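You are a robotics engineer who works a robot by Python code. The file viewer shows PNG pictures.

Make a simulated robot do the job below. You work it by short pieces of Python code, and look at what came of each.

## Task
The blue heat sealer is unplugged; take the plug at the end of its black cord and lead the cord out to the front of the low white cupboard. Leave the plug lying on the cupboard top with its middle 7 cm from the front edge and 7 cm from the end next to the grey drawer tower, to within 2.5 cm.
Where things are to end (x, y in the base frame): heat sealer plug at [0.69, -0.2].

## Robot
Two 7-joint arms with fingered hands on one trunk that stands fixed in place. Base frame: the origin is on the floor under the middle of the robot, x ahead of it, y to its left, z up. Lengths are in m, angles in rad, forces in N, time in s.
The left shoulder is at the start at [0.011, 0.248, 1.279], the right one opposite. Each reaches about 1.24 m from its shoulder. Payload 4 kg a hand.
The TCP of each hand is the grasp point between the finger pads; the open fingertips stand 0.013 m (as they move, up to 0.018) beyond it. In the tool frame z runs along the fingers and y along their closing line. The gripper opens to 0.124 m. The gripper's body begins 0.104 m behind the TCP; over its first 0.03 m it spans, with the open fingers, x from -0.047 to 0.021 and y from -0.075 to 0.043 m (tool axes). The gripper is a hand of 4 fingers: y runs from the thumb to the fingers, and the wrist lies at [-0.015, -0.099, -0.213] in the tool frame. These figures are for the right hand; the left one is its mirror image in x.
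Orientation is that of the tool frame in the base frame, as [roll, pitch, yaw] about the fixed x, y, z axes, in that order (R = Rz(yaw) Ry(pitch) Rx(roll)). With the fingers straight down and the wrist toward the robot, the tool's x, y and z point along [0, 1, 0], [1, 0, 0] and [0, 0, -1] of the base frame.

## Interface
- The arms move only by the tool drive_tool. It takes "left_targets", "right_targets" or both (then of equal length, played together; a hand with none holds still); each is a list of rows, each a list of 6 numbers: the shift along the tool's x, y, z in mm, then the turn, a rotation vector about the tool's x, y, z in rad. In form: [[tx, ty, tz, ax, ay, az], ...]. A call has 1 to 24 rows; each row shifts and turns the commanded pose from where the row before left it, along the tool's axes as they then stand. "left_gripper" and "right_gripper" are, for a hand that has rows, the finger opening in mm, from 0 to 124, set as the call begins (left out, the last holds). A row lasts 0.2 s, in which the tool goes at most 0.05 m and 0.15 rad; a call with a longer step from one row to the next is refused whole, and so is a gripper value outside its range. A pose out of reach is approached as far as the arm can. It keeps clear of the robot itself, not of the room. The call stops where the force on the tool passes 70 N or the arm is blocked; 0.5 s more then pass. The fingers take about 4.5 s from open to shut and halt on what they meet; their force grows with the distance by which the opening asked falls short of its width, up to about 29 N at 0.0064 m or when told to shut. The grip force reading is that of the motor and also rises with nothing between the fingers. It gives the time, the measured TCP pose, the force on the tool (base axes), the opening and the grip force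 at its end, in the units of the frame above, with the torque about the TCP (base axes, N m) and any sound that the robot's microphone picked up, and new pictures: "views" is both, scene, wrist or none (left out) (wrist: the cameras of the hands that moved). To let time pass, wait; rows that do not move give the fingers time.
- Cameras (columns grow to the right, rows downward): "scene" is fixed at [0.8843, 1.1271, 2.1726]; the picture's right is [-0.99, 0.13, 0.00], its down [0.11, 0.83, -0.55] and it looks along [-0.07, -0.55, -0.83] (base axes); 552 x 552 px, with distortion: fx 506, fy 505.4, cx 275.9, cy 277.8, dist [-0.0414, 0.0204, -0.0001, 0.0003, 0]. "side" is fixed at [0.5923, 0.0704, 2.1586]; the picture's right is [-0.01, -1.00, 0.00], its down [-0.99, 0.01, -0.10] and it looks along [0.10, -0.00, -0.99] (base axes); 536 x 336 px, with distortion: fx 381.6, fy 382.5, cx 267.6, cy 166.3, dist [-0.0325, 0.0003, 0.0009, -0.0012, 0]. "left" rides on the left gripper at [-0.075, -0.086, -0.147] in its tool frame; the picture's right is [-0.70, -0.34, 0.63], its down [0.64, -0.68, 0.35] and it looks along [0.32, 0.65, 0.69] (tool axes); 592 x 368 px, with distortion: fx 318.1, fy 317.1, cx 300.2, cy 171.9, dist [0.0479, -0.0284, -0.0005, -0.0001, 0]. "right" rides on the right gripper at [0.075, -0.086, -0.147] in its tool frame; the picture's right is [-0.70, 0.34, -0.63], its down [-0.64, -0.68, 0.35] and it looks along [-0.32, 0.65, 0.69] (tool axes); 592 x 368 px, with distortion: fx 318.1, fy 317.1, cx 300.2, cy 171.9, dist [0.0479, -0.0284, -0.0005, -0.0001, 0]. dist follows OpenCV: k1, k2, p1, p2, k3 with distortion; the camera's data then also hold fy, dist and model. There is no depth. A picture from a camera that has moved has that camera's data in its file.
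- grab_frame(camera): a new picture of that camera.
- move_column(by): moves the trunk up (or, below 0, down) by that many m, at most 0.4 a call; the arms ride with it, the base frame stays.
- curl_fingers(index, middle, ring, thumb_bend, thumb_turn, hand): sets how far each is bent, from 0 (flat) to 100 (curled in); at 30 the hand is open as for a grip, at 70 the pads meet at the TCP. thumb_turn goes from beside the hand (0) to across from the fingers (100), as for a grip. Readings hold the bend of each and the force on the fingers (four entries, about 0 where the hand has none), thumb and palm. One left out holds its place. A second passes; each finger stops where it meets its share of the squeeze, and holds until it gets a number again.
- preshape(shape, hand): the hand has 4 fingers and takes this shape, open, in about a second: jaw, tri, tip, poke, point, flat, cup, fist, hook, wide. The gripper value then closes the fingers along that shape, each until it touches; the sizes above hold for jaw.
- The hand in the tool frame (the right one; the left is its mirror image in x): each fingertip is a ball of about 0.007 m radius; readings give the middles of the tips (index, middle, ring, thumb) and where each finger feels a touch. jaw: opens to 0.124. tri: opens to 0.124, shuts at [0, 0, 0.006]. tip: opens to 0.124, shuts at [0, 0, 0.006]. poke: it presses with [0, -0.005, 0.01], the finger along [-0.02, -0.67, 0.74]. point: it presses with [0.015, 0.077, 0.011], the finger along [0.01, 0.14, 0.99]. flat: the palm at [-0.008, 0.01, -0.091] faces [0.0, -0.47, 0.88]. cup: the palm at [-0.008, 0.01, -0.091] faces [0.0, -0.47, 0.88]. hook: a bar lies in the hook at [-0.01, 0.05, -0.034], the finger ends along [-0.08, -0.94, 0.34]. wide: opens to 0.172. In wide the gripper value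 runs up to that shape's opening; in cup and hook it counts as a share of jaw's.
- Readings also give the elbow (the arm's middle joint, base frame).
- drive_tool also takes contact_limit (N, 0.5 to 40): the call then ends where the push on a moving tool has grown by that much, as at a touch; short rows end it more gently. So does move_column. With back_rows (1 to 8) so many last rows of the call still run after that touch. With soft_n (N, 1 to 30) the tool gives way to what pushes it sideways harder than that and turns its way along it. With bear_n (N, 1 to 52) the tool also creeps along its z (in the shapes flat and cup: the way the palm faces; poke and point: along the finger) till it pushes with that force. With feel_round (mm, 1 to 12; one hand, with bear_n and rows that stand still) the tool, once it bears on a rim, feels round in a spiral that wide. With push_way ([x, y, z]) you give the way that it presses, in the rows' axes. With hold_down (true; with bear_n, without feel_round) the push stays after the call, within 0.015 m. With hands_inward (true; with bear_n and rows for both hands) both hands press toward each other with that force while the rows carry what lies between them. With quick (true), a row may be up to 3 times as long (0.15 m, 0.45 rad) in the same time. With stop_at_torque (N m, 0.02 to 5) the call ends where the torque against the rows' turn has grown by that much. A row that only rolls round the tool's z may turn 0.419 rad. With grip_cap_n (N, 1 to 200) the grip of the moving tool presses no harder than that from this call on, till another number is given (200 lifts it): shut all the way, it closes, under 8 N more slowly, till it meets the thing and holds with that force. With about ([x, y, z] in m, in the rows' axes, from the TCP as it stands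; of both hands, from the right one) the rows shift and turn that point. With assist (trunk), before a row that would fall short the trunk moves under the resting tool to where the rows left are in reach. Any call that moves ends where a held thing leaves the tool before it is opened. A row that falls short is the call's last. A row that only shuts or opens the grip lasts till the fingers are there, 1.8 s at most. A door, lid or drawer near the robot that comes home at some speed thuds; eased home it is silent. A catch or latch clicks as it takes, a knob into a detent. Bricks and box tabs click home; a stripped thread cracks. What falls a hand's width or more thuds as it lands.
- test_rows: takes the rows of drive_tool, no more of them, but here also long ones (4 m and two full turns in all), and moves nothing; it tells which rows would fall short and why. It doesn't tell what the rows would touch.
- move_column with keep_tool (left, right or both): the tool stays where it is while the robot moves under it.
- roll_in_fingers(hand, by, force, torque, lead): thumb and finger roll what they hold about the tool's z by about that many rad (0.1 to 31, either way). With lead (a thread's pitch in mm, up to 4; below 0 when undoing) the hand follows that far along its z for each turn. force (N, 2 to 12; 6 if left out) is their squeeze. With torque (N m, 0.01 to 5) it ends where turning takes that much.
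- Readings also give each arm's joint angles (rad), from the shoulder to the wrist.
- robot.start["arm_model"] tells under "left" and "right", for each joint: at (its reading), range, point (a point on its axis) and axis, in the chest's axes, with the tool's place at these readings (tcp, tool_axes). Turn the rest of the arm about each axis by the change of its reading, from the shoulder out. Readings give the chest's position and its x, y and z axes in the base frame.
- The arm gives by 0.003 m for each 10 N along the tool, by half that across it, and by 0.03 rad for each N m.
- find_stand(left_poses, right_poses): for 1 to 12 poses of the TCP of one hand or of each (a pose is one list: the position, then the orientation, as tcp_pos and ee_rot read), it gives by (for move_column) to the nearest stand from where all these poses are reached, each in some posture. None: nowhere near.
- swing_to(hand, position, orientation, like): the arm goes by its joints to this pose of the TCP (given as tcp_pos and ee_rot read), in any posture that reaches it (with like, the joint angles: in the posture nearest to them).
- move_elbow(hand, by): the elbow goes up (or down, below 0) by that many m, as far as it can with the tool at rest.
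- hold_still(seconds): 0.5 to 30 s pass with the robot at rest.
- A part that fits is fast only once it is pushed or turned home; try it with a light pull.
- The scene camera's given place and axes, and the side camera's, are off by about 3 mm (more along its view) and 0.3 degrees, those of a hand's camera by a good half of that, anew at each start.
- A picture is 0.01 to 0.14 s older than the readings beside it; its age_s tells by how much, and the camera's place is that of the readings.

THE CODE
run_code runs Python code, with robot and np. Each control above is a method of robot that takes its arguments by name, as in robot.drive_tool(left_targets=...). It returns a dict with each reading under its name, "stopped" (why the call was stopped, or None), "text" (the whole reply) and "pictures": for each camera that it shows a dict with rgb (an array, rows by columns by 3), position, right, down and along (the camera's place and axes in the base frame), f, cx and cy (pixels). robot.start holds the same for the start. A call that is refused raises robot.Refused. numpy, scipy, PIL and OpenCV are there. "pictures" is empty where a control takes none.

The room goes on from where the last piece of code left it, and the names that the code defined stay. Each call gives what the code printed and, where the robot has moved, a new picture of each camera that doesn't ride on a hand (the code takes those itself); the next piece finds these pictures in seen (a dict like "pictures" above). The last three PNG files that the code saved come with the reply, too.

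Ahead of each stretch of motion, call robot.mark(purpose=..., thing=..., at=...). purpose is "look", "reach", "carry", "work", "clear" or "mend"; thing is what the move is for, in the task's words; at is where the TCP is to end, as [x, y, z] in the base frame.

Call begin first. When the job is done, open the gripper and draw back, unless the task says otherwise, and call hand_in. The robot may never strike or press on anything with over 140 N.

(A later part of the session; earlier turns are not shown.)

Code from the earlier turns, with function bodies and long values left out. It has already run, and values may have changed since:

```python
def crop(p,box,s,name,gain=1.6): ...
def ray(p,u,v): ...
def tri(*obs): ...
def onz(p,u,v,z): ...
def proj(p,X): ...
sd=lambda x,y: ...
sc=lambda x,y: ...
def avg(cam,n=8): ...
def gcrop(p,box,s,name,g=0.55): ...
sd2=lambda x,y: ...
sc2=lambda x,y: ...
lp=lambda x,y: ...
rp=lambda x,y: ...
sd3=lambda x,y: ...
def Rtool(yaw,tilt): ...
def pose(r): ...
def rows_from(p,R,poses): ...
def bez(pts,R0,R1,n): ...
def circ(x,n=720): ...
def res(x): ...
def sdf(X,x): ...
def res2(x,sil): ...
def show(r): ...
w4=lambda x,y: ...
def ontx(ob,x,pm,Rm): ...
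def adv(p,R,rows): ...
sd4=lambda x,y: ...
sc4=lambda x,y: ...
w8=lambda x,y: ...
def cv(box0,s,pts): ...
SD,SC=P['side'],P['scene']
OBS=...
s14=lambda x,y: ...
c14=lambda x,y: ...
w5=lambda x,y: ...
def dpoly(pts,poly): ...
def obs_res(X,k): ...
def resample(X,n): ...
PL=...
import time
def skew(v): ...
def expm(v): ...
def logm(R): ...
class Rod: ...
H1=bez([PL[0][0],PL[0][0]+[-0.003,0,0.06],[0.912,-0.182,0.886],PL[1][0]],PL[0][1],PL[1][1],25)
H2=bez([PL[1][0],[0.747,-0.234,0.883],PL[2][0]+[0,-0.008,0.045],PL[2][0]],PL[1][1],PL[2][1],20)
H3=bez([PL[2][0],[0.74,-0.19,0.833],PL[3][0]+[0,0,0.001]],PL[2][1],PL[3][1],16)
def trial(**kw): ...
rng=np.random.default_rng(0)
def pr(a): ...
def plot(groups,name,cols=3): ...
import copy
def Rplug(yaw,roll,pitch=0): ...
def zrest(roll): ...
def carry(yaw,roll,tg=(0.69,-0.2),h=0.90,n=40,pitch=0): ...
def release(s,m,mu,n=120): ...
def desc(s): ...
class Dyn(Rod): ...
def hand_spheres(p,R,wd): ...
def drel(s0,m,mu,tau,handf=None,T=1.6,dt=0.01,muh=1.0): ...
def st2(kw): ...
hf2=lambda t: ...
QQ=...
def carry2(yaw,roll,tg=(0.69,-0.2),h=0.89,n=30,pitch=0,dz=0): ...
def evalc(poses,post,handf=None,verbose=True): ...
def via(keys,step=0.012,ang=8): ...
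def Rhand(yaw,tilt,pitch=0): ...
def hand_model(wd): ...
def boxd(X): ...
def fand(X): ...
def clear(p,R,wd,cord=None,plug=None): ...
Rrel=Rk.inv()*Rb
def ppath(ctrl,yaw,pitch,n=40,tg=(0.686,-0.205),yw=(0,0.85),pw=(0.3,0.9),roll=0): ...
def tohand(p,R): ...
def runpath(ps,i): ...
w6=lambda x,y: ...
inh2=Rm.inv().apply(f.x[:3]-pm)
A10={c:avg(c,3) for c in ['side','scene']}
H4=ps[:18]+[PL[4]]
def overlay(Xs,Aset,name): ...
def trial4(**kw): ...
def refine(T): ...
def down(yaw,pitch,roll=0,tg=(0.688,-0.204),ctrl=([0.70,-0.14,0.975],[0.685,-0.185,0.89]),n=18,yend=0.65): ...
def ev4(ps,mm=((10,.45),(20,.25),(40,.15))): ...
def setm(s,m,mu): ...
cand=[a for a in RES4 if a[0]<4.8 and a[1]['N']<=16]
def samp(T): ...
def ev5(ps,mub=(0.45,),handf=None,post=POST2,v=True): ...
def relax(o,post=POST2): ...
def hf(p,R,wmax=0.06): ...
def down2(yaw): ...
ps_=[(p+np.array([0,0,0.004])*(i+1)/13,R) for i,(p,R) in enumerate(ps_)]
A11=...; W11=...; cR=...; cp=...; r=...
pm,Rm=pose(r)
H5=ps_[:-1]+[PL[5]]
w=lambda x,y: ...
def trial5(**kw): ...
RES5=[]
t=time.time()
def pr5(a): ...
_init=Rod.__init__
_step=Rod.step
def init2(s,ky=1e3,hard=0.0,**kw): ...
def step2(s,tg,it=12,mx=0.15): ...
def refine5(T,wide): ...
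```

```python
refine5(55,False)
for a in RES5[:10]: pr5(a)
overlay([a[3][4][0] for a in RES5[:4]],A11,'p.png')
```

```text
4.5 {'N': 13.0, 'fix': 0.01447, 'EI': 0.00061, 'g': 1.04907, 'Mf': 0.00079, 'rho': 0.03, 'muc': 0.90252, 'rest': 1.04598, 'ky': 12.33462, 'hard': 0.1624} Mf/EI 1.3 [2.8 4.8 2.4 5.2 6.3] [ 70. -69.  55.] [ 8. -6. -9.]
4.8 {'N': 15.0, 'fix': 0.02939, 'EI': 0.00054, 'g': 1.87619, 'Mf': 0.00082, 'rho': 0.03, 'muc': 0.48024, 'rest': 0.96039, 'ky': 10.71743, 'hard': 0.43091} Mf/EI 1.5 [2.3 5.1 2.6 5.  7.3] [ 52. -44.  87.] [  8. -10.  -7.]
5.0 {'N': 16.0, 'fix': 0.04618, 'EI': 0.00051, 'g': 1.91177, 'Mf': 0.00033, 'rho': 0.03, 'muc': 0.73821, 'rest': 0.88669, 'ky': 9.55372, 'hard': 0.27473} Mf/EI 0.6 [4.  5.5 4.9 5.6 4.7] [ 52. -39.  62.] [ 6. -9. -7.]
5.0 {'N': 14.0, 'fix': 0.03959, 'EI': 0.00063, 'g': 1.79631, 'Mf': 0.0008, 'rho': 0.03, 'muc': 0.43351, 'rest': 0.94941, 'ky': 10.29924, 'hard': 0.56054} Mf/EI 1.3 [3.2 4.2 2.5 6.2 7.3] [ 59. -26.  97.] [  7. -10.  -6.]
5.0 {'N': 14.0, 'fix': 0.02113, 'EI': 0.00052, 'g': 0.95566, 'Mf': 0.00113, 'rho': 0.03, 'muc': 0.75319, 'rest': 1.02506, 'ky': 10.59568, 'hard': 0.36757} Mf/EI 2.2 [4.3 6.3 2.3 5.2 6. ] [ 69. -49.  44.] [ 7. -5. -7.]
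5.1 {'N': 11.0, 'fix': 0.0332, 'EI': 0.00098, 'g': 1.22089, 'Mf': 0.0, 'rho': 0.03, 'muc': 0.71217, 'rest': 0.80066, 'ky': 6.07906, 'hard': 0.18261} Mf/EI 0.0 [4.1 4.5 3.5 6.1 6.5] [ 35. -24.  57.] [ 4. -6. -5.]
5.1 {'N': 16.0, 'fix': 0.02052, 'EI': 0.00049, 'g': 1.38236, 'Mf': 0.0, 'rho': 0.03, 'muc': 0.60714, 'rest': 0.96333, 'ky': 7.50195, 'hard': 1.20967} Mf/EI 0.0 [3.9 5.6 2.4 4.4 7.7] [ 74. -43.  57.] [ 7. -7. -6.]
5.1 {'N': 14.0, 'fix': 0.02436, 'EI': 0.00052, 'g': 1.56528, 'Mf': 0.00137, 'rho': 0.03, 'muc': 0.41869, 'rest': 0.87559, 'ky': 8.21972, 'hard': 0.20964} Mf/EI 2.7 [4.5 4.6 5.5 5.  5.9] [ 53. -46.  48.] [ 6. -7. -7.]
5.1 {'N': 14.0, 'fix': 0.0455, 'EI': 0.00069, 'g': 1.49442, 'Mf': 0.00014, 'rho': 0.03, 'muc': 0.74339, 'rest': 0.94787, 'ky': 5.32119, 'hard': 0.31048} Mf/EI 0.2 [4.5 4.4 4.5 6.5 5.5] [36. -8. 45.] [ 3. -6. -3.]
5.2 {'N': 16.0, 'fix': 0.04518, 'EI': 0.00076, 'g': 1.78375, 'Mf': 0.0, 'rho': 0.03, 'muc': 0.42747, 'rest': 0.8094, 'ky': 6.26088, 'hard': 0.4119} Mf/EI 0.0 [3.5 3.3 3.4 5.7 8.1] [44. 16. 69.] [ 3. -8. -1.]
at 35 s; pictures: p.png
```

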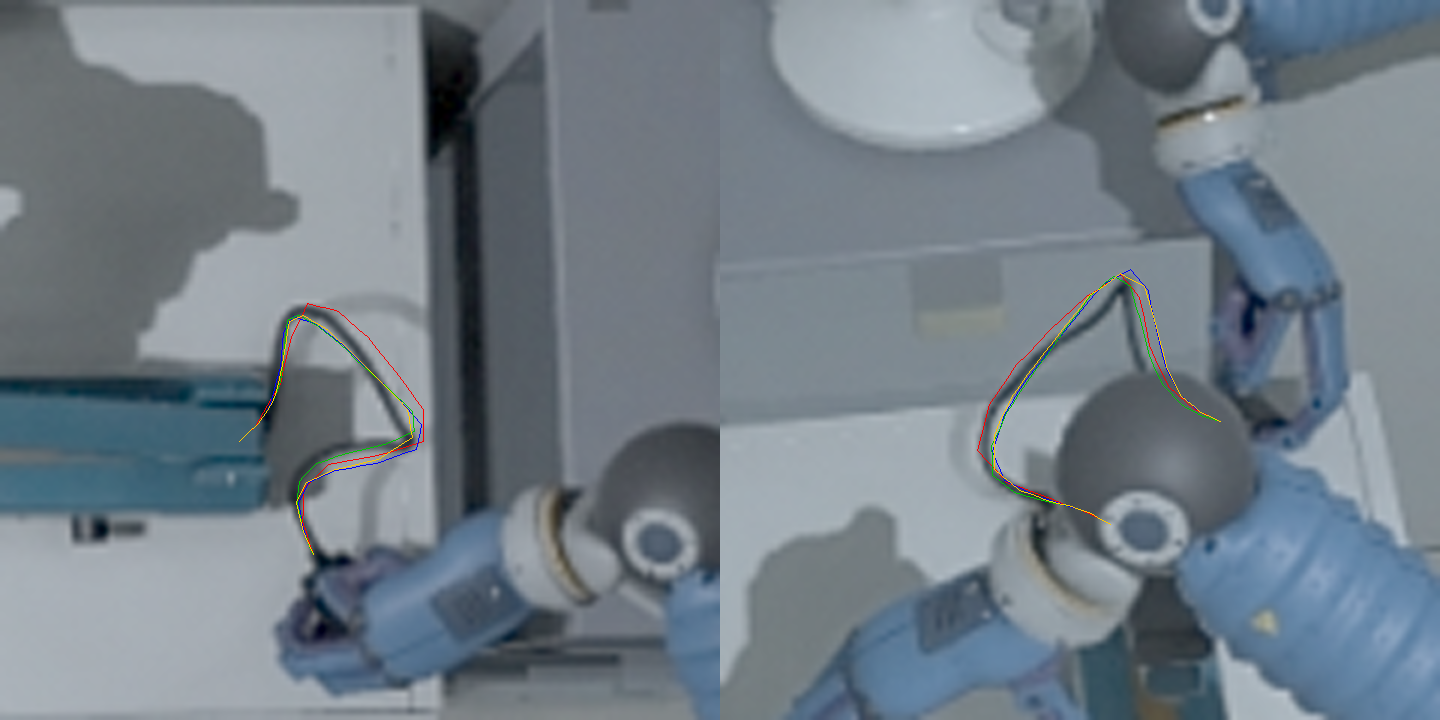

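```python
def creep(s,dt):
    if s.tr<1e3: s.phi0=s.phi0+(s.kin(s.D)[2]-s.phi0-s.hard*(s.phi0-s.phi00))*(1-np.exp(-dt*(1+s.hard)/s.tr))/(1+s.hard)
def gov(s,poses,T,hold=0):
    for p,R in poses: s.step((p,R.as_matrix()));creep(s,T/len(poses))
    for _ in range(4): s.step((p,R.as_matrix()));creep(s,hold/4)
def trial6(tr=1e4,**kw):
    s=Rod(**kw);s.tr=tr;setm(s,0.008,0.1);o=[];s.hist=[]
    for k,Hh,T,h in ((1,H1,3.2,.3),(2,H2,2.6,2.2),(3,H3,0.8,6.5),(4,H4,3.8,4),(5,H5,2.8,.2)):
        gov(s,Hh,T,h);X=s.X();s.hist.append((X,s.F.copy(),s.M.copy(),s.Eel));o.append(1000*np.sqrt((obs_res(X,k)**2).mean()))
    return s,np.round(o,1)
RES6=[]
def refine6(T):
    t=time.time()
    while time.time()-t<T:
        RES6.sort(key=lambda a:a[0])
        if len(RES6)<25: b=dict(RES5[int(rng.integers(0,10))][1]);b['ky']=1e3;b['tr']=float(10**rng.uniform(.5,1.6))
        else: b=dict(RES6[int(rng.integers(0,6))][1])
        mf=b['Mf']/b['EI']
        b['N']=int(np.clip(b['N']+rng.integers(-2,3),8,16));b['fix']=float(np.clip(b['fix']+rng.normal()*0.008,0.001,0.08));b['EI']=float(b['EI']*np.exp(rng.normal()*0.3));b['g']=float(b['g']*np.exp(rng.normal()*0.3))
        b['Mf']=float(b['EI']*max(0,mf+rng.normal()*1.5));b['muc']=float(np.clip(b['muc']+rng.normal()*.2,.1,1.2));b['rest']=float(np.clip(b['rest']+rng.normal()*.08,.3,1.6));b['tr']*=float(np.exp(rng.normal()*.3));b['hard']*=float(np.exp(rng.normal()*.5))
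        s,o=trial6(**b);RES6.append((float(np.sqrt((o**2).mean())),b,o,s.hist))
    RES6.sort(key=lambda a:a[0])
refine6(56)
```

```text
at 35 s; pictures: none, as the robot has not moved
```

```python
refine6(55)
for a in RES6[:8]: pr5(a)
overlay([a[3][4][0] for a in RES6[:4]],A11,'p.png');overlay([a[3][3][0] for a in RES6[:2]+RES5[:2]],A10,'q.png')
```

```text
5.2 {'N': 12.0, 'fix': 0.03157, 'EI': 0.00036, 'g': 1.74018, 'Mf': 0.00112, 'rho': 0.03, 'muc': 0.5888, 'rest': 1.05467, 'ky': 1000.0, 'hard': 2.08615, 'tr': 30.93137} Mf/EI 3.1 [3.8 5.5 3.5 4.6 7.5] [83. -1. 53.] [ 5. -7. -4.]
5.2 {'N': 14.0, 'fix': 0.0317, 'EI': 0.00057, 'g': 1.66698, 'Mf': 0.00057, 'rho': 0.03, 'muc': 0.36377, 'rest': 0.96818, 'ky': 1000.0, 'hard': 0.7787, 'tr': 11.83023} Mf/EI 1.0 [3.7 4.5 2.6 6.4 7.3] [ 51. -19.  72.] [ 5. -8. -5.]
5.3 {'N': 14.0, 'fix': 0.03182, 'EI': 0.00049, 'g': 1.55653, 'Mf': 0.00087, 'rho': 0.03, 'muc': 0.84512, 'rest': 0.99527, 'ky': 1000.0, 'hard': 1.91003, 'tr': 51.67163} Mf/EI 1.8 [3.7 4.8 2.7 5.  8.3] [85. -9. 83.] [ 7. -8. -4.]
5.3 {'N': 14.0, 'fix': 0.03528, 'EI': 0.00033, 'g': 2.29381, 'Mf': 0.00114, 'rho': 0.03, 'muc': 0.54471, 'rest': 0.99361, 'ky': 1000.0, 'hard': 1.12669, 'tr': 23.69931} Mf/EI 3.5 [4.1 6.  4.2 4.3 7. ] [75.  0. 47.] [ 5. -7. -4.]
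5.3 {'N': 15.0, 'fix': 0.04396, 'EI': 0.00033, 'g': 2.41396, 'Mf': 0.00191, 'rho': 0.03, 'muc': 0.26188, 'rest': 1.08074, 'ky': 1000.0, 'hard': 0.82995, 'tr': 32.08976} Mf/EI 5.9 [5.4 4.3 4.7 5.3 6.4] [ 82. -10.  56.] [ 6. -8. -6.]
5.3 {'N': 12.0, 'fix': 0.02074, 'EI': 0.00055, 'g': 1.57874, 'Mf': 0.0, 'rho': 0.03, 'muc': 0.77323, 'rest': 0.98223, 'ky': 1000.0, 'hard': 1.03218, 'tr': 11.12593} Mf/EI 0.0 [3.  6.2 3.2 4.5 8. ] [ 59. -24.  65.] [ 6. -7. -5.]
5.3 {'N': 13.0, 'fix': 0.03176, 'EI': 0.00054, 'g': 1.07811, 'Mf': 0.00133, 'rho': 0.03, 'muc': 0.8083, 'rest': 1.10368, 'ky': 1000.0, 'hard': 1.87905, 'tr': 14.31313} Mf/EI 2.5 [4.3 4.8 2.9 5.6 7.8] [ 68. -12.  69.] [ 5. -7. -4.]
5.3 {'N': 15.0, 'fix': 0.04161, 'EI': 0.00057, 'g': 2.40228, 'Mf': 0.00159, 'rho': 0.03, 'muc': 0.22956, 'rest': 0.96559, 'ky': 1000.0, 'hard': 0.71871, 'tr': 10.68912} Mf/EI 2.8 [4.1 3.6 2.8 7.6 6.9] [40.  4. 92.] [  5. -11.  -3.]
at 35 s; pictures: p.png, q.png
```

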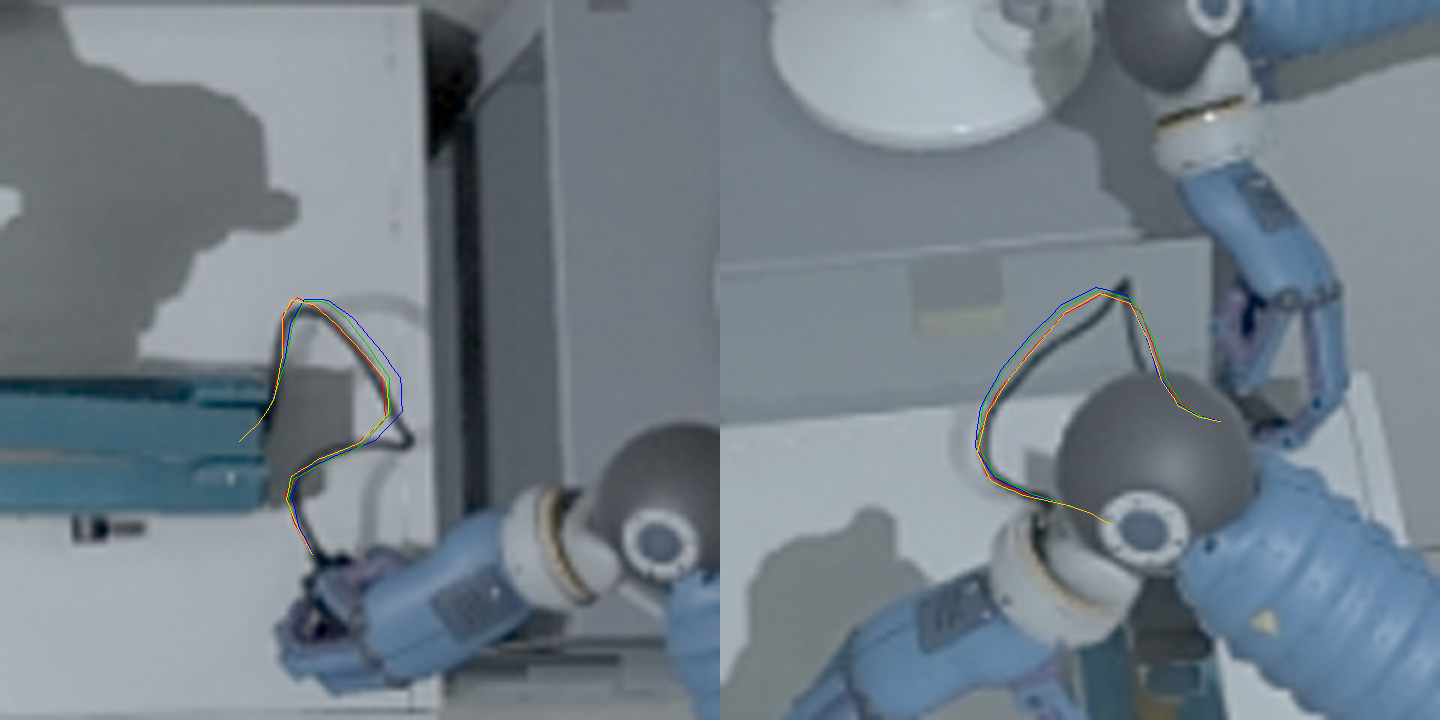

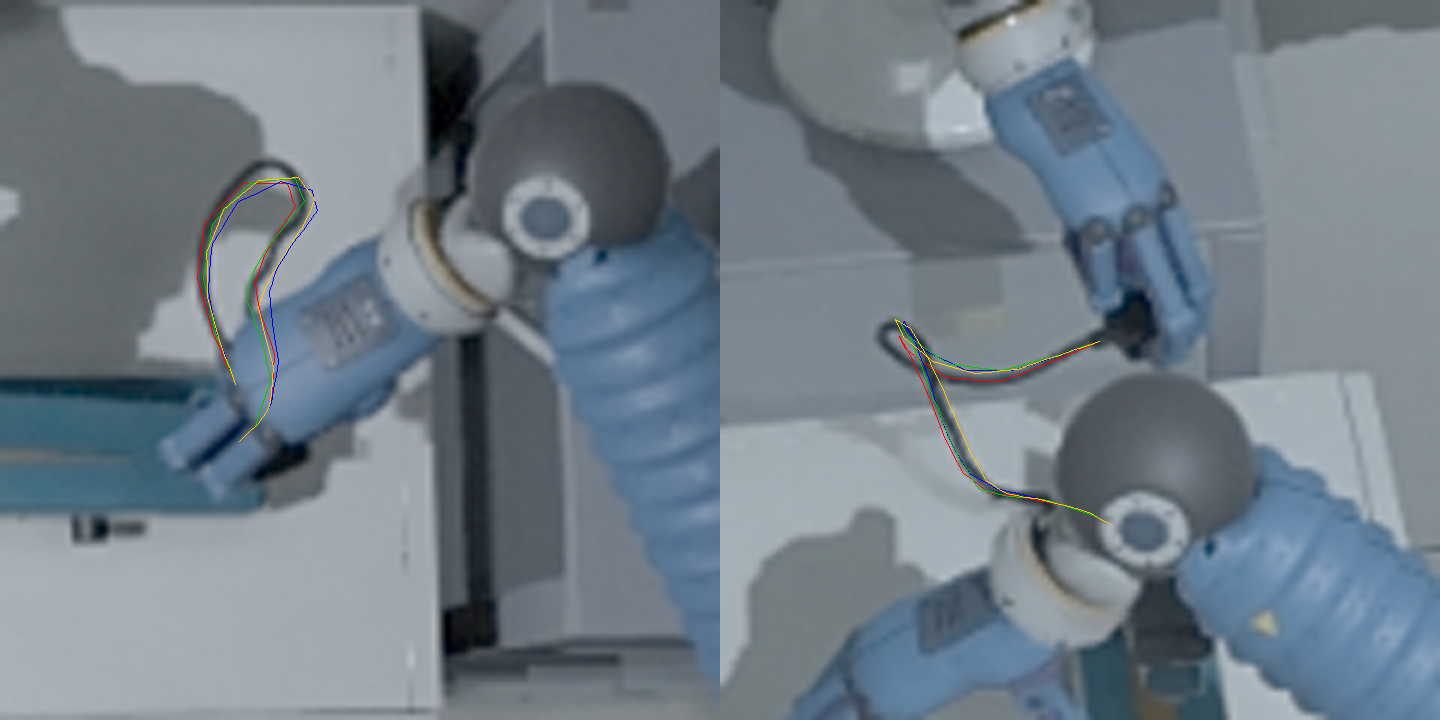

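```python
M5=[a[1] for a in RES5[:8]]
S2c=[st2(k) for k in M5];REL3=[];t=time.time()
while time.time()-t<52:
    i=int(rng.integers(8));a=10**rng.uniform(0.9,1.75);mu=10**rng.uniform(-1.3,-0.3);tau=10**rng.uniform(-2,-0.8)
    s=drel(S2c[i],a*M5[i]['EI'],(mu,max(mu,0.5)),tau,hf2);REL3.append((float(np.linalg.norm(s.plug()[0]-PL[3][0])),i,a,mu,tau,desc(s),1000*np.sqrt((obs_res(s.X(),3)**2).mean())))
REL3.sort();print(len(REL3))
for a in REL3[:25]: print(round(a[0],3),a[1],'m/EI',round(a[2],1),'mu',round(a[3],2),'tau',round(a[4],3),a[5],round(a[6],1))
print([((a[3][3][1]/a[1]['EI']).round(0).tolist(),(a[3][1][2]/a[1]['EI']).round(0).tolist()) for a in RES5[:8]])
```

```text
122
0.002 7 m/EI 10.1 mu 0.09 tau 0.035 (0.798,-0.199,0.830) y16 p6 r-20 6.0
0.003 7 m/EI 9.8 mu 0.09 tau 0.01 (0.797,-0.200,0.830) y14 p4 r-26 6.4
0.005 7 m/EI 24.2 mu 0.06 tau 0.052 (0.794,-0.197,0.828) y22 p14 r-0 5.9
0.008 7 m/EI 30.5 mu 0.06 tau 0.021 (0.790,-0.197,0.828) y24 p16 r-0 6.1
0.009 7 m/EI 9.0 mu 0.05 tau 0.127 (0.806,-0.198,0.830) y15 p8 r-14 5.5
0.015 2 m/EI 31.3 mu 0.13 tau 0.078 (0.785,-0.206,0.827) y22 p21 r0 9.9
0.017 1 m/EI 8.9 mu 0.33 tau 0.073 (0.802,-0.214,0.828) y8 p18 r-0 9.7
0.018 7 m/EI 17.3 mu 0.05 tau 0.051 (0.814,-0.201,0.828) y10 p13 r-0 6.4
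0.02 3 m/EI 37.2 mu 0.13 tau 0.015 (0.789,-0.216,0.826) y18 p24 r0 10.2
0.021 5 m/EI 30.0 mu 0.07 tau 0.012 (0.778,-0.192,0.828) y26 p11 r-0 8.4
0.021 5 m/EI 14.6 mu 0.06 tau 0.084 (0.781,-0.190,0.820) y15 p-18 r-62 8.1
0.022 3 m/EI 16.4 mu 0.3 tau 0.045 (0.784,-0.215,0.827) y20 p20 r-0 10.0
0.022 2 m/EI 16.3 mu 0.23 tau 0.031 (0.777,-0.206,0.827) y25 p18 r-0 10.5
0.024 0 m/EI 8.3 mu 0.06 tau 0.097 (0.811,-0.213,0.819) y-9 p-13 r-66 7.5
0.024 3 m/EI 21.1 mu 0.1 tau 0.013 (0.782,-0.211,0.817) y4 p-7 r-71 12.4
0.026 3 m/EI 50.5 mu 0.1 tau 0.046 (0.812,-0.218,0.826) y6 p26 r0 9.6
0.026 6 m/EI 10.3 mu 0.09 tau 0.062 (0.791,-0.219,0.818) y-9 p-8 r-70 15.6
0.028 6 m/EI 9.4 mu 0.15 tau 0.052 (0.777,-0.213,0.818) y-1 p-9 r-70 16.5
0.028 3 m/EI 28.5 mu 0.19 tau 0.034 (0.774,-0.214,0.827) y26 p22 r0 10.9
0.029 6 m/EI 9.3 mu 0.24 tau 0.049 (0.806,-0.226,0.829) y-7 p5 r-36 11.8
0.032 2 m/EI 18.2 mu 0.23 tau 0.02 (0.766,-0.206,0.827) y30 p18 r-0 11.0
0.034 2 m/EI 37.7 mu 0.13 tau 0.045 (0.764,-0.206,0.827) y31 p20 r0 11.6
0.035 7 m/EI 41.1 mu 0.07 tau 0.016 (0.762,-0.200,0.828) y38 p18 r0 7.3
0.036 1 m/EI 20.0 mu 0.13 tau 0.045 (0.822,-0.223,0.827) y-4 p21 r0 10.2
0.036 2 m/EI 8.5 mu 0.5 tau 0.066 (0.762,-0.206,0.828) y34 p17 r-0 10.3
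[([96.0, -40.0, -137.0], [-3.0, -9.0, -17.0]), ([97.0, -48.0, -187.0], [-1.0, -3.0, -20.0]), ([89.0, -68.0, -220.0], [-0.0, -1.0, -18.0]), ([94.0, -53.0, -187.0], [-2.0, -6.0, -19.0]), ([95.0, -42.0, -155.0], [-3.0, -9.0, -15.0]), ([46.0, -44.0, -114.0], [-1.0, -4.0, -11.0]), ([100.0, -22.0, -154.0], [-4.0, -6.0, -20.0]), ([79.0, -52.0, -179.0], [-2.0, -4.0, -15.0])]
at 35 s; pictures: none, as the robot has not moved
```

```python
S6=[trial5(**k)[0] for k in M5]+[trial6(**a[1])[0] for a in RES6[:2]]
def local(keys,step=0.006,ang=6):
    keys=np.array([list(PL[5][0])+[130,3,-30]]+[list(k) for k in keys],float);out=[]
    for a,b in zip(keys[:-1],keys[1:]):
        if b[2]<0.5: b[2]+=0.799-Rplug(*b[3:]).apply(QQ)[:,2].min()
        n=int(max(np.linalg.norm(b[:3]-a[:3])/step,np.abs(b[3:]-a[3:]).max()/ang))+1
        for i in range(1,n+1):
            k=a+(b-a)*i/n;out.append((k[:3],Rplug(*k[3:])))
    return out
def ev6(ps,combos=((28,0.08,0.55),),handf=None,idx=range(10)):
    o=[];Fs=[]
    for i in idx:
        s=copy.deepcopy(S6[i]);s.go(ps);Fs.append(np.r_[s.F,s.M]/s.EI)
        for a,m1,m2 in combos: o.append(drel(s,a*s.EI,(m1,m2),0.06,handf,T=2.0))
    e=[int(1000*np.hypot(*(q.plug()[0][:2]-[.69,-.2]))) for q in o]
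    print('  F,M/EI',np.median(Fs,0).round(0),'err',e);print('  ',[desc(q) for q in o[:5]]);return o,e
t=time.time();G_=[]
for yaw in (130,150,165,180):
    print(yaw);o,e=ev6(local([(0.685,-0.203,0.004,yaw,0,-30),(0.687,-0.2,0,yaw,0,-52)]));G_.append([q.X() for q in o[:4]])
    if time.time()-t>42: break
plot(G_,'p.png',4)
```

```text
130
  F,M/EI [ 71. -44. 108.   5.  -1.  -6.] err [24, 31, 40, 26, 30, 5, 25, 30, 27, 27]
   ['(0.704,-0.221,0.820) y50 p-18 r-62', '(0.710,-0.224,0.818) y52 p-8 r-71', '(0.704,-0.238,0.816) y44 p-0 r-112', '(0.702,-0.224,0.820) y52 p-23 r-79', '(0.703,-0.228,0.817) y48 p-12 r-90']
150
  F,M/EI [ 70. -30. 107.   5.  -0.  -7.] err [26, 31, 42, 27, 30, 7, 24, 29, 28, 26]
   ['(0.709,-0.219,0.820) y48 p-16 r-64', '(0.709,-0.225,0.817) y49 p-10 r-87', '(0.708,-0.239,0.816) y43 p-0 r-112', '(0.708,-0.221,0.820) y50 p-22 r-76', '(0.706,-0.226,0.816) y46 p-11 r-90']
165
  F,M/EI [ 70. -25. 104.   5.   0.  -9.] err [27, 31, 21, 29, 31, 5, 24, 29, 28, 27]
   ['(0.710,-0.218,0.820) y47 p-15 r-65', '(0.711,-0.224,0.818) y49 p-13 r-82', '(0.712,-0.202,0.818) y87 p-51 r-0', '(0.711,-0.221,0.820) y49 p-24 r-79', '(0.709,-0.225,0.816) y42 p-8 r-90']
180
  F,M/EI [ 72. -21. 101.   5.   1.  -9.] err [27, 31, 9, 21, 30, 3, 25, 31, 28, 29]
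   ['(0.709,-0.220,0.820) y49 p-18 r-67', '(0.709,-0.225,0.820) y54 p-20 r-72', '(0.699,-0.203,0.818) y106 p-52 r-0', '(0.712,-0.200,0.818) y85 p-51 r-0', '(0.709,-0.224,0.816) y43 p-9 r-90']
at 35 s; pictures: p.png
```

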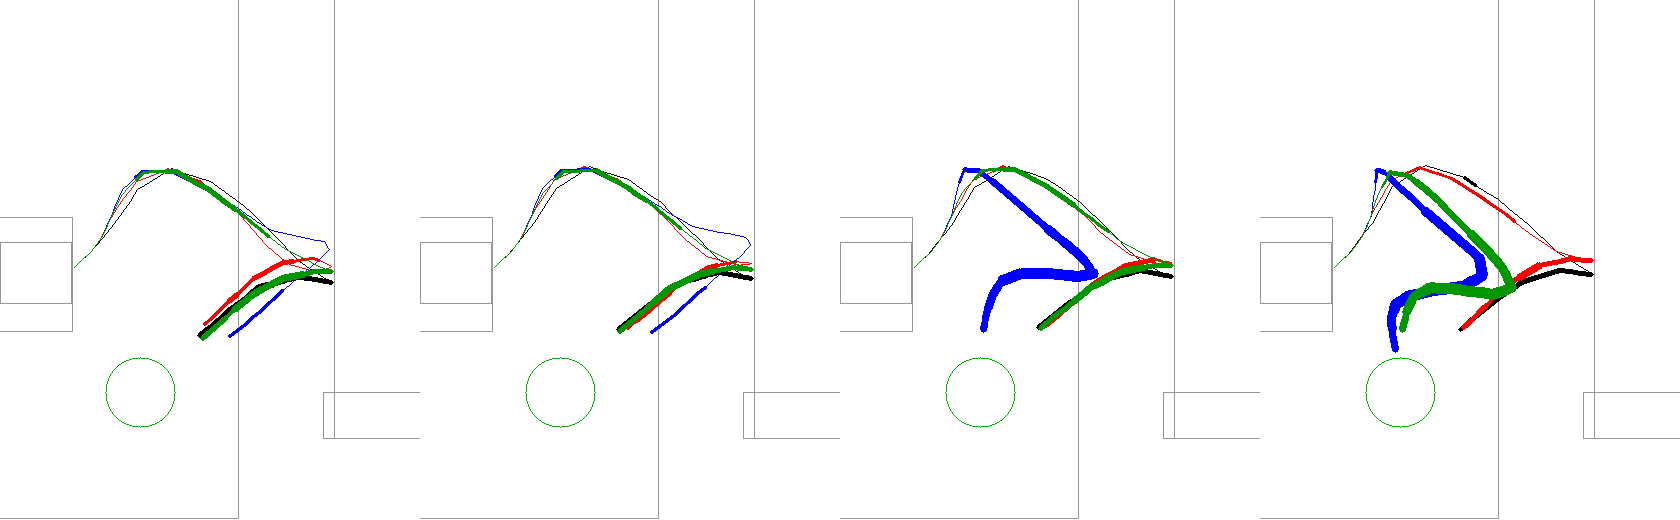

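```python
def hf3(p,R,wmax=0.07):
    q,Q=tohand(p,R);q=q+Q.apply([0,0.002,0]);up=0.5*np.array([0,0,1.])+0.5*Q.apply([0,0,-1.]);up/=np.linalg.norm(up)
    return lambda t: hand_spheres(q+up*0.06*max(0,t-0.8),Q,min(wmax,0.039+0.027*t)) if t<1.5 else None
t=time.time();G_=[]
for yaw,ro,pit in [(112,0,-52),(85,0,-52),(60,0,-52),(40,0,-52)]:
    ps6=local([(0.678,-0.186,0.004,yaw,ro,pit),(0.678,-0.186,0,yaw,ro,pit)]);print(yaw,ro,pit,clear(*tohand(*ps6[-1]),0.07))
    o,e=ev6(ps6,handf=hf3(*ps6[-1]),idx=range(8));G_.append([q.X() for q in o[:4]])
    if time.time()-t>42: break
plot(G_,'p.png',4)
```

```text
112 0 -52 {'top': 6, 'sealer': 55, 'tower': 39, 'fan': 172, 'wall': 339}
  F,M/EI [ 77. -49. 101.   5.  -0.  -4.] err [21, 17, 20, 23, 19, 12, 19, 16]
   ['(0.712,-0.201,0.813) y14 p0 r-90', '(0.705,-0.209,0.813) y28 p-0 r-90', '(0.698,-0.218,0.815) y35 p-0 r-105', '(0.697,-0.222,0.815) y33 p-0 r-103', '(0.709,-0.200,0.813) y18 p0 r-90']
85 0 -52 {'top': 6, 'sealer': 38, 'tower': 83, 'fan': 253, 'wall': 355}
  F,M/EI [ 95. -41.  87.   5.   2.   0.] err [15, 17, 24, 22, 11, 14, 16, 14]
   ['(0.701,-0.211,0.813) y21 p0 r-90', '(0.698,-0.216,0.813) y30 p-0 r-90', '(0.687,-0.224,0.816) y32 p0 r-129', '(0.692,-0.222,0.815) y32 p-0 r-103', '(0.696,-0.210,0.813) y26 p0 r-90']
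60 0 -52 {'top': 6, 'sealer': 25, 'tower': 92, 'fan': 311, 'wall': 341}
  F,M/EI [114. -23.  66.   7.   5.   6.] err [17, 21, 27, 23, 18, 21, 31, 19]
   ['(0.687,-0.217,0.813) y26 p0 r-90', '(0.691,-0.221,0.814) y31 p-0 r-92', '(0.686,-0.227,0.816) y34 p0 r-121', '(0.690,-0.223,0.815) y31 p0 r-100', '(0.688,-0.218,0.813) y26 p0 r-90']
40 0 -52 {'top': 6, 'sealer': 18, 'tower': 101, 'fan': 324, 'wall': 333}
  F,M/EI [131.   5.  55.   9.   6.   9.] err [16, 24, 21, 18, 21, 13, 21, 11]
   ['(0.679,-0.213,0.815) y32 p-6 r-90', '(0.688,-0.225,0.813) y32 p0 r-90', '(0.690,-0.221,0.815) y40 p-6 r-90', '(0.700,-0.216,0.820) y43 p-14 r-65', '(0.682,-0.220,0.813) y30 p0 r-90']
at 35 s; pictures: p.png
```

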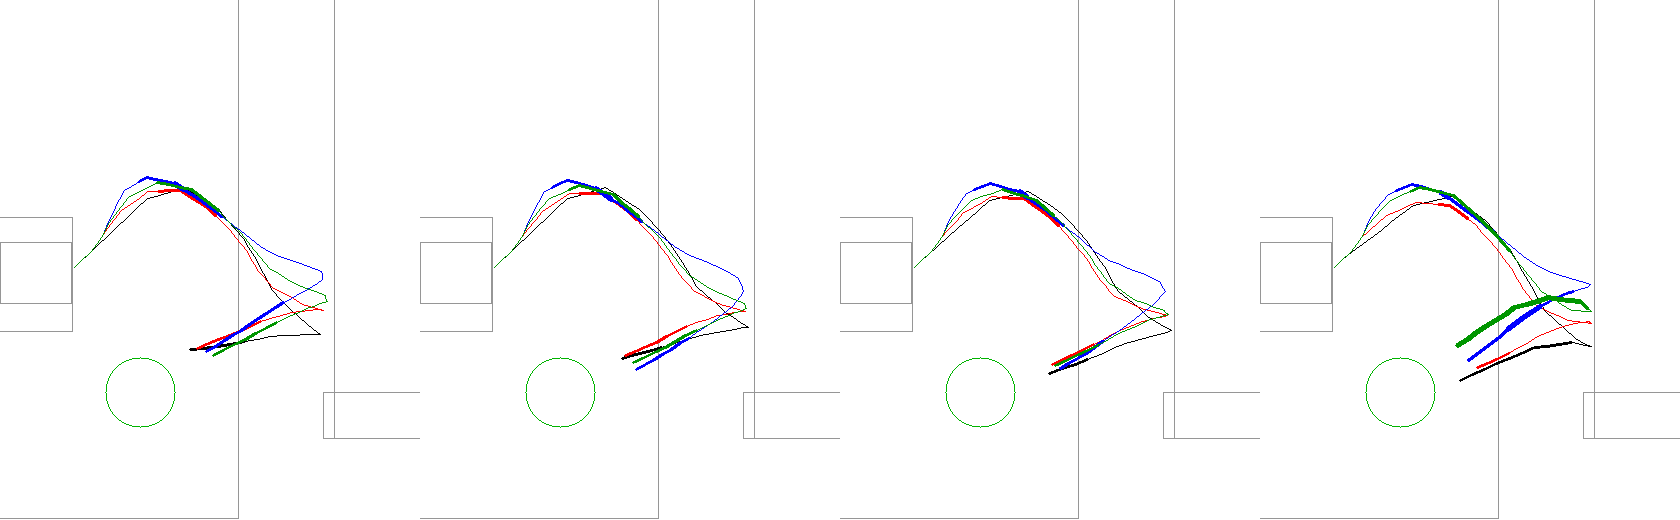

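```python
t=time.time();G_=[]
for x,y,yaw,ro,pit in [(0.675,-0.168,88,0,-52)]:
    ps6=local([(x,y,0.004,yaw,ro,pit),(x,y,0,yaw,ro,pit)]);print(yaw,ro,pit,clear(*tohand(*ps6[-1]),0.07),int(1000*boxd(ps6[-1][0]+ps6[-1][1].apply(QQ))[:,1].min()))
    for cb in ((28,0.08,0.55),(18,0.1,0.4),(40,0.08,0.8),(10,0.3,0.5)):
        o,e=ev6(ps6,combos=(cb,),handf=hf3(*ps6[-1]),idx=(0,1,2,3,5,7,8,9));G_.append([q.X() for q in o[:4]])
        if time.time()-t>45: break
plot(G_,'p.png',4)
```

```text
88 0 -52 {'top': 6, 'sealer': 43, 'tower': 92, 'fan': 255, 'wall': 360} 34
  F,M/EI [ 95. -40.  93.   4.   0.   0.] err [10, 3, 20, 16, 31, 7, 2, 23]
   ['(0.700,-0.195,0.813) y15 p0 r-90', '(0.689,-0.204,0.815) y23 p-0 r-106', '(0.673,-0.211,0.813) y27 p0 r-154', '(0.678,-0.212,0.816) y25 p0 r-133', '(0.680,-0.170,0.818) y90 p-51 r-0']
  F,M/EI [ 95. -40.  93.   4.   0.   0.] err [25, 32, 14, 35, 26, 6, 41, 16]
   ['(0.711,-0.213,0.814) y16 p0 r-96', '(0.714,-0.221,0.815) y23 p0 r-105', '(0.699,-0.212,0.816) y25 p0 r-128', '(0.717,-0.223,0.816) y25 p-0 r-110', '(0.693,-0.174,0.818) y87 p-51 r-0']
  F,M/EI [ 95. -40.  93.   4.   0.   0.] err [9, 10, 28, 26, 33, 12, 8, 26]
   ['(0.692,-0.191,0.813) y17 p0 r-90', '(0.680,-0.203,0.814) y31 p-0 r-91', '(0.686,-0.172,0.818) y78 p-51 r-0', '(0.687,-0.174,0.818) y72 p-51 r-2', '(0.677,-0.169,0.818) y91 p-51 r-0']
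  F,M/EI [ 95. -40.  93.   4.   0.   0.] err [29, 50, 34, 99, 11, 15, 66, 36]
   ['(0.712,-0.220,0.816) y15 p3 r-110', '(0.734,-0.224,0.815) y25 p-0 r-99', '(0.716,-0.222,0.816) y27 p-0 r-125', '(0.789,-0.204,0.822) y25 p-27 r-53', '(0.683,-0.209,0.816) y22 p-0 r-127']
at 35 s; pictures: p.png
```

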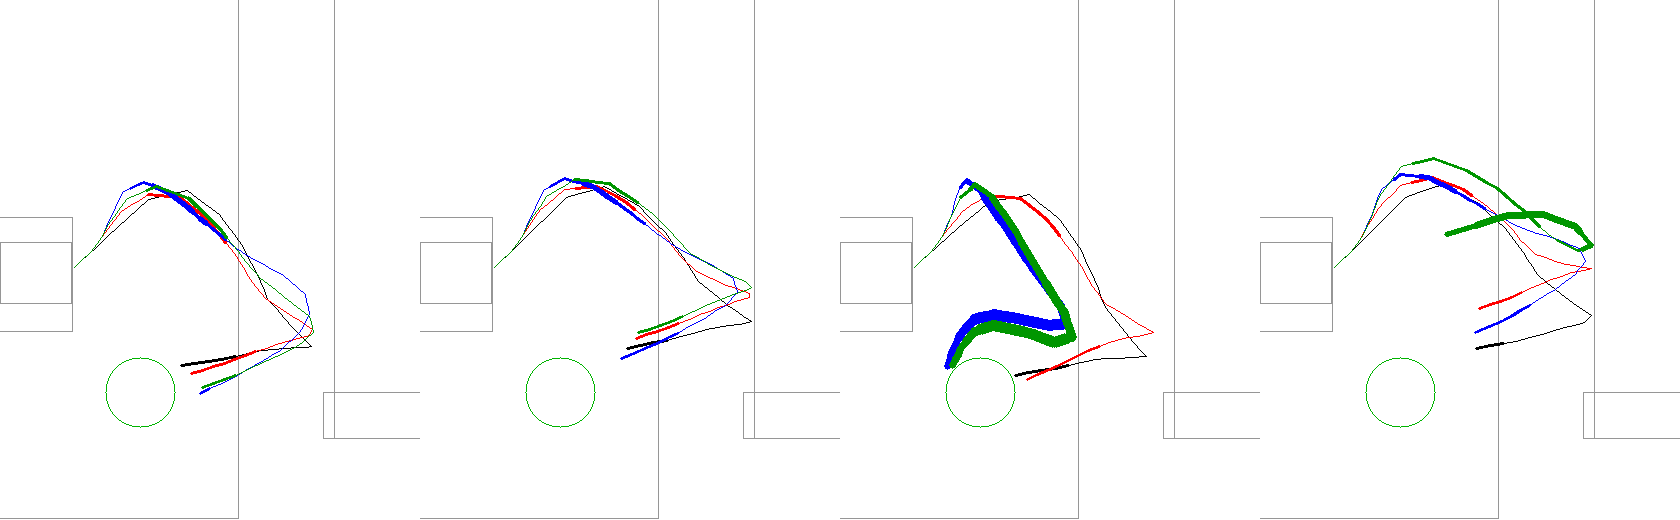

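```python
def opt(x,y,yaw,ro,pit,cbs=((28,0.08,0.55),(40,0.08,0.8),(20,0.1,0.45)),idx=(0,1,2,3,5,7,9)):
    ps6=local([(x,y,0.004,yaw,ro,pit),(x,y,0,yaw,ro,pit)]);print(x,y,yaw,ro,pit,clear(*tohand(*ps6[-1]),0.07),clear(*tohand(*ps6[-1]),0.04)['top'])
    for cb in cbs: ev6(ps6,combos=(cb,),handf=hf3(*ps6[-1]),idx=idx)
opt(0.676,-0.166,60,0,-52)
opt(0.678,-0.170,62,-30,-50)
```

```text
0.676 -0.166 60 0 -52 {'top': 6, 'sealer': 26, 'tower': 112, 'fan': 325, 'wall': 343} 7
  F,M/EI [119. -31.  74.   6.   4.   5.] err [3, 13, 23, 18, 34, 11, 26]
   ['(0.686,-0.200,0.813) y20 p0 r-90', '(0.678,-0.204,0.816) y21 p0 r-119', '(0.669,-0.209,0.812) y24 p0 r-160', '(0.673,-0.207,0.815) y21 p0 r-139', '(0.678,-0.168,0.818) y77 p-51 r-0']
  F,M/EI [119. -31.  74.   6.   4.   5.] err [11, 16, 29, 24, 36, 18, 39]
   ['(0.680,-0.193,0.813) y19 p0 r-90', '(0.674,-0.198,0.814) y28 p-0 r-95', '(0.685,-0.171,0.818) y72 p-51 r-0', '(0.666,-0.206,0.816) y28 p0 r-127', '(0.676,-0.166,0.818) y78 p-51 r-0']
  F,M/EI [119. -31.  74.   6.   4.   5.] err [9, 12, 11, 14, 26, 9, 14]
   ['(0.691,-0.210,0.815) y18 p0 r-100', '(0.689,-0.212,0.816) y21 p0 r-118', '(0.684,-0.210,0.816) y25 p0 r-133', '(0.690,-0.215,0.816) y21 p0 r-124', '(0.664,-0.204,0.816) y21 p0 r-135']
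0.678 -0.17 62 -30 -50 {'top': -5, 'sealer': 39, 'tower': 66, 'fan': 262, 'wall': 356} 1
  F,M/EI [ 89. -50.  69.   4.   1.   1.] err [12, 6, 14, 7, 22, 9, 10]
   ['(0.701,-0.194,0.813) y14 p0 r-90', '(0.695,-0.197,0.814) y21 p-0 r-96', '(0.676,-0.202,0.814) y22 p0 r-148', '(0.684,-0.204,0.816) y21 p0 r-127', '(0.669,-0.205,0.815) y23 p0 r-136']
  F,M/EI [ 89. -50.  69.   4.   1.   1.] err [11, 7, 9, 10, 34, 11, 24]
   ['(0.695,-0.189,0.813) y17 p0 r-90', '(0.686,-0.193,0.814) y26 p-1 r-90', '(0.683,-0.194,0.815) y34 p-4 r-90', '(0.680,-0.201,0.815) y28 p-0 r-104', '(0.683,-0.166,0.818) y81 p-51 r-0']
  F,M/EI [ 89. -50.  69.   4.   1.   1.] err [18, 12, 4, 11, 15, 5, 8]
   ['(0.708,-0.202,0.814) y13 p0 r-92', '(0.701,-0.207,0.816) y18 p0 r-115', '(0.685,-0.202,0.815) y21 p0 r-141', '(0.698,-0.208,0.816) y18 p0 r-127', '(0.674,-0.202,0.816) y20 p-0 r-132']
at 35 s; pictures: none, as the robot has not moved
```

```python
def opt2(x,y,yaw,ro,pit,cbs=((28,0.08,0.55),(40,0.08,0.8),(20,0.1,0.45)),idx=(0,1,2,3,5,7,9)):
    p,R=local([(x,y,0,yaw,ro,pit)])[-1];dz=max(0,3-clear(*tohand(p,R),0.037)['top'])/1000
    ps6=local([(x,y,dz+0.003,yaw,ro,pit),(x,y,dz,yaw,ro,pit)]);q,Q=tohand(*ps6[-1])
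    lift=max(0,3-clear(q,Q,0.065)['top'])/1000;up=0.5*np.array([0,0,1.])+0.5*Q.apply([0,0,-1.]);up/=np.linalg.norm(up)
    h=lambda t: hand_spheres(q+[0,0,lift*min(1,t/0.95)]+up*0.05*max(0,t-0.9),Q,min(0.065,0.039+0.027*t)) if t<1.7 else None
    print(x,y,yaw,ro,pit,'dz',dz,'lift',lift,clear(q,Q,0.04));print(robot.test_rows(right_targets=rows_from(pm,cR,[(q,Q)]))['text'][:80])
    for cb in cbs: ev6(ps6,combos=(cb,),handf=h,idx=idx)
opt2(0.681,-0.175,55,-35,-45)
opt2(0.684,-0.180,48,-55,-42)
```

```text
0.681 -0.175 55 -35 -45 dz 0.004 lift 0.007 {'top': 2, 'sealer': 35, 'tower': 61, 'fan': 263, 'wall': 351}
every row is in reach
right fingertips at the last pose, as now bent (base frame
  F,M/EI [ 91. -51. -12.   5.   0.   1.] err [10, 7, 4, 6, 4, 3, 3]
   ['(0.700,-0.197,0.813) y16 p0 r-90', '(0.698,-0.202,0.815) y21 p-0 r-98', '(0.695,-0.198,0.815) y29 p-2 r-97', '(0.691,-0.206,0.816) y21 p0 r-120', '(0.687,-0.197,0.815) y26 p-4 r-90']
  F,M/EI [ 91. -51. -12.   5.   0.   1.] err [8, 4, 5, 1, 6, 4, 15]
   ['(0.695,-0.193,0.813) y18 p0 r-90', '(0.692,-0.196,0.813) y24 p-0 r-90', '(0.688,-0.195,0.815) y32 p-5 r-90', '(0.689,-0.199,0.814) y29 p-1 r-90', '(0.683,-0.199,0.813) y28 p-0 r-91']
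  F,M/EI [ 91. -51. -12.   5.   0.   1.] err [21, 17, 4, 21, 8, 6, 14]
   ['(0.710,-0.208,0.814) y15 p0 r-91', '(0.704,-0.211,0.816) y19 p-0 r-113', '(0.690,-0.204,0.816) y21 p0 r-135', '(0.706,-0.214,0.816) y20 p0 r-115', '(0.681,-0.201,0.816) y17 p-0 r-130']
0.684 -0.18 48 -55 -42 dz 0.008 lift 0.009 {'top': 2, 'sealer': 37, 'tower': 35, 'fan': 259, 'wall': 350}
every row is in reach
right fingertips at the last pose, as now bent (base frame
  F,M/EI [ 83. -56. -18.   5.   1.   0.] err [19, 18, 12, 11, 2, 9, 1]
   ['(0.710,-0.198,0.813) y13 p0 r-90', '(0.708,-0.198,0.814) y19 p-1 r-90', '(0.701,-0.194,0.815) y27 p-3 r-91', '(0.701,-0.202,0.815) y21 p-0 r-102', '(0.691,-0.198,0.815) y26 p-4 r-90']
  F,M/EI [ 83. -56. -18.   5.   1.   0.] err [15, 9, 5, 4, 1, 5, 7]
   ['(0.704,-0.194,0.813) y14 p0 r-90', '(0.698,-0.196,0.813) y22 p-0 r-90', '(0.694,-0.196,0.814) y31 p-1 r-90', '(0.695,-0.200,0.813) y27 p-0 r-90', '(0.688,-0.200,0.813) y29 p-0 r-91']
  F,M/EI [ 83. -56. -18.   5.   1.   0.] err [25, 31, 11, 29, 5, 13, 18]
   ['(0.715,-0.205,0.813) y13 p0 r-90', '(0.720,-0.209,0.814) y17 p-0 r-95', '(0.701,-0.202,0.816) y20 p-0 r-123', '(0.717,-0.213,0.815) y19 p-0 r-106', '(0.685,-0.202,0.816) y17 p-0 r-129']
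at 35 s; pictures: scene, side
```

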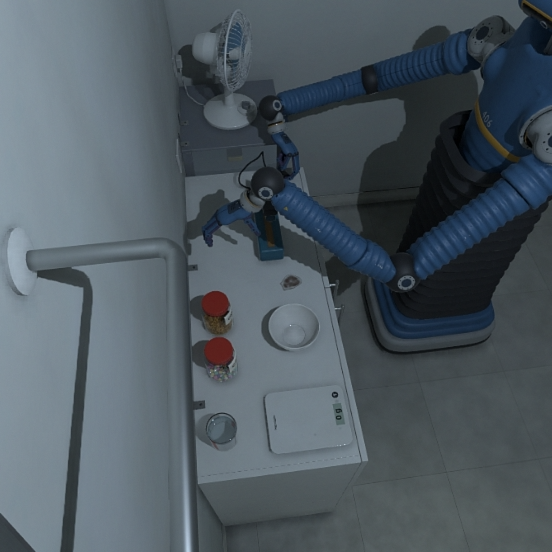

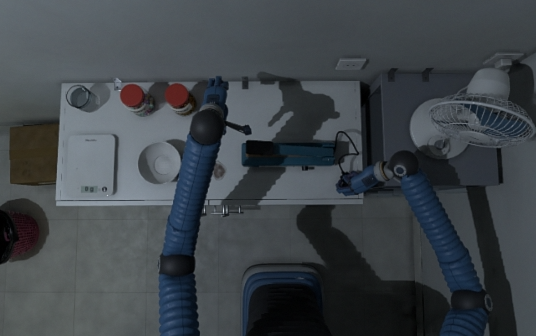

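```python
pm,Rm=pose(r);off=cp-pm;print(off)
pE,RE=local([(0.679,-0.175,0.005,55,-35,-45)])[-1]
n=11;ps7=[]
for i in range(1,n+1):
    u=i/n;v=0.5*u+0.5*(3*u*u-2*u**3);v2=v**1.5
    ps7.append((PL[5][0]+(pE-PL[5][0])*np.array([v,v,v**3])+[0,0,0.006*np.sin(np.pi*u)],Rplug(130-75*v,3-38*v2,-30-15*v2)))
hp3=[tohand(*q) for q in ps7]
def camclear(q,Q):
    Hm=hand_model(0.04)[-9:];X=q+Q.apply(Hm[:,:3]);return (1000*(boxd(X)-Hm[:,3:]).min(0)[[0,3]]).round()
for (p,R),(q,Q) in zip(ps7,hp3): print(q.round(3),clear(q,Q,0.038),'cam',(q+Q.apply([.075,-.086,-.147])).round(3),camclear(q,Q),'plug',int(1000*boxd(p+R.apply(QQ))[:,0].min()-2))
path=[(q+off,Q) for q,Q in hp3];rows=rows_from(cp,cR,path);print(np.linalg.norm(np.array(rows)[:,3:],axis=1).round(3))
print(robot.test_rows(right_targets=rows)['text']);print(Q.as_matrix().round(2),q+Q.apply([-.015,-.099,-.213]))
```

```text
[ 0.00207336 -0.00107106 -0.00485006]
[ 0.687 -0.21   0.832] {'top': 20, 'sealer': 54, 'tower': 35, 'fan': 88, 'wall': 299} cam [ 0.644 -0.359  0.935] [140.  35.] plug 5
[ 0.686 -0.208  0.834] {'top': 21, 'sealer': 51, 'tower': 38, 'fan': 96, 'wall': 311} cam [ 0.63  -0.355  0.934] [140.  38.] plug 7
[ 0.685 -0.205  0.835] {'top': 21, 'sealer': 48, 'tower': 43, 'fan': 106, 'wall': 326} cam [ 0.615 -0.349  0.929] [134.  43.] plug 9
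[ 0.684 -0.202  0.836] {'top': 20, 'sealer': 45, 'tower': 52, 'fan': 120, 'wall': 343} cam [ 0.598 -0.342  0.922] [125.  52.] plug 9
[ 0.683 -0.199  0.836] {'top': 19, 'sealer': 43, 'tower': 53, 'fan': 138, 'wall': 350} cam [ 0.58  -0.334  0.912] [113.  53.] plug 10
[ 0.682 -0.196  0.835] {'top': 17, 'sealer': 41, 'tower': 48, 'fan': 159, 'wall': 353} cam [ 0.564 -0.324  0.9  ] [102.  48.] plug 10
[ 0.681 -0.192  0.834] {'top': 15, 'sealer': 39, 'tower': 46, 'fan': 183, 'wall': 353} cam [ 0.549 -0.313  0.885] [91. 46.] plug 10
[ 0.68  -0.189  0.832] {'top': 12, 'sealer': 38, 'tower': 47, 'fan': 207, 'wall': 353} cam [ 0.536 -0.301  0.87 ] [82. 47.] plug 9
[ 0.679 -0.186  0.83 ] {'top': 9, 'sealer': 37, 'tower': 52, 'fan': 230, 'wall': 353} cam [ 0.526 -0.289  0.855] [76. 52.] plug 9
[ 0.678 -0.183  0.828] {'top': 6, 'sealer': 37, 'tower': 57, 'fan': 249, 'wall': 353} cam [ 0.52  -0.279  0.841] [72. 57.] plug 7
[ 0.678 -0.181  0.826] {'top': 4, 'sealer': 37, 'tower': 62, 'fan': 264, 'wall': 353} cam [ 0.515 -0.272  0.831] [71. 62.] plug 5
[0.071 0.092 0.108 0.119 0.125 0.125 0.121 0.111 0.098 0.08  0.058]
every row is in reach
right fingertips at the last pose, as now bent (base frame): [[0.676, -0.151, 0.829], [0.69, -0.158, 0.841], [0.637, -0.219, 0.886], [0.682, -0.201, 0.806]]
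[[-0.69  0.06  0.72]
 [ 0.38  0.88  0.3 ]
 [-0.61  0.48 -0.63]] [ 0.52963149 -0.33725223  0.92116248]
at 35 s; pictures: scene, side
```

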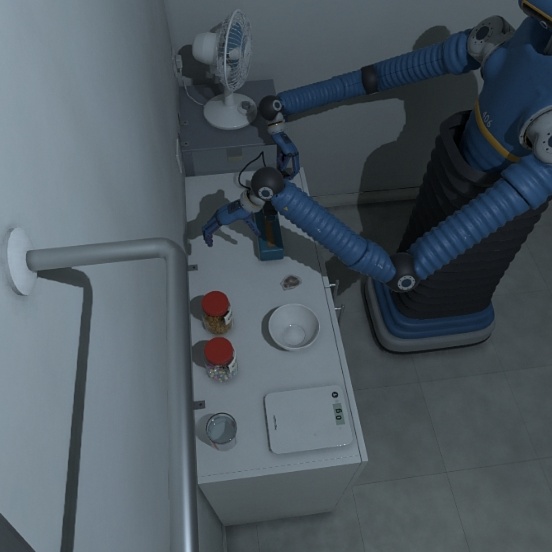

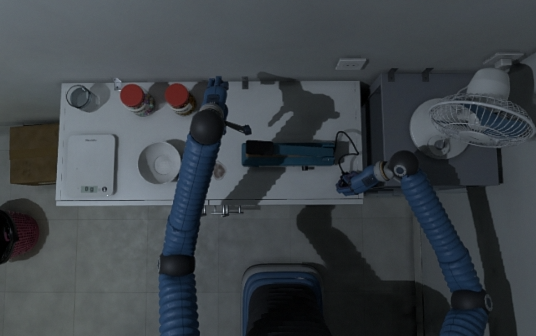

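```python
robot.mark(purpose='mend',thing='heat sealer plug',at=hp3[-1][0].round(3).tolist())
path=[(q+off+np.array([0,0,0.0015])*(i+1)/n,Q) for i,(q,Q) in enumerate(hp3)]
r=robot.drive_tool(right_targets=rows_from(cp,cR,path)+[[0]*6]*2,views='wrist');cp,cR=path[-1];show(r)
W12=avg('right',2);gcrop(W12,(0,0,592,368),2,'w.png',0.6)
A12={c:avg(c,3) for c in ['side','scene']}
pm,Rm=pose(r);PL[6]=(pm+Rm.apply(inh2),Rm*Rrel);print(PL[6][0],(pm+Rm.apply(r['right_fingertips'])).round(3))
S7=[copy.deepcopy(s) for s in S6]
for s in S7: s.go(ps7[:-1]+[PL[6]])
overlay([s.X() for s in S7[:4]],A12,'p.png')
```

```text
stopped None
time_s: 38.3
right_tcp_pos: [0.6786, -0.1807, 0.827]
right_ee_rot: [2.479, 0.662, 2.638]
right_force: [-0.2, -1.0, -0.5]
right_mean force: [0.01, -0.16, -0.03]
right_ft_torque: [0.06, 0.02, -0.01]
right_grip_width: 0.04
right_grip_force: 10.4
right_shape: tri
right_bend: [56.0, 56.0, 100.0, 57.0, 100.0]
right_finger forces: [3.9, 4.8, 0.1, 0.1, 9.5, 0.0]
right_fingertips: [[0.0083, 0.0282, 0.0053], [-0.0083, 0.0287, 0.005], [-0.0239, -0.0055, -0.0794], [0.0004, -0.0241, 0.0076]]
right_touch: [[0.0087, 0.0229, 0.0052], [-0.0097, 0.0229, 0.0045], -, [0.0011, -0.0104, -0.0112]]
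right_joint angles: [0.113, 0.599, -0.314, 1.932, 1.428, -0.611, -1.487]
right_elbow: [0.0948, -0.531, 0.8474]
right joints allow a turn about the tool's z of: [1.047, -4.189]
[ 0.67958277 -0.17427424  0.82842883] [[ 0.678 -0.151  0.832]
 [ 0.689 -0.157  0.843]
 [ 0.638 -0.219  0.888]
 [ 0.683 -0.199  0.81 ]]
at 38 s; pictures: scene, side, w.png, p.png
```

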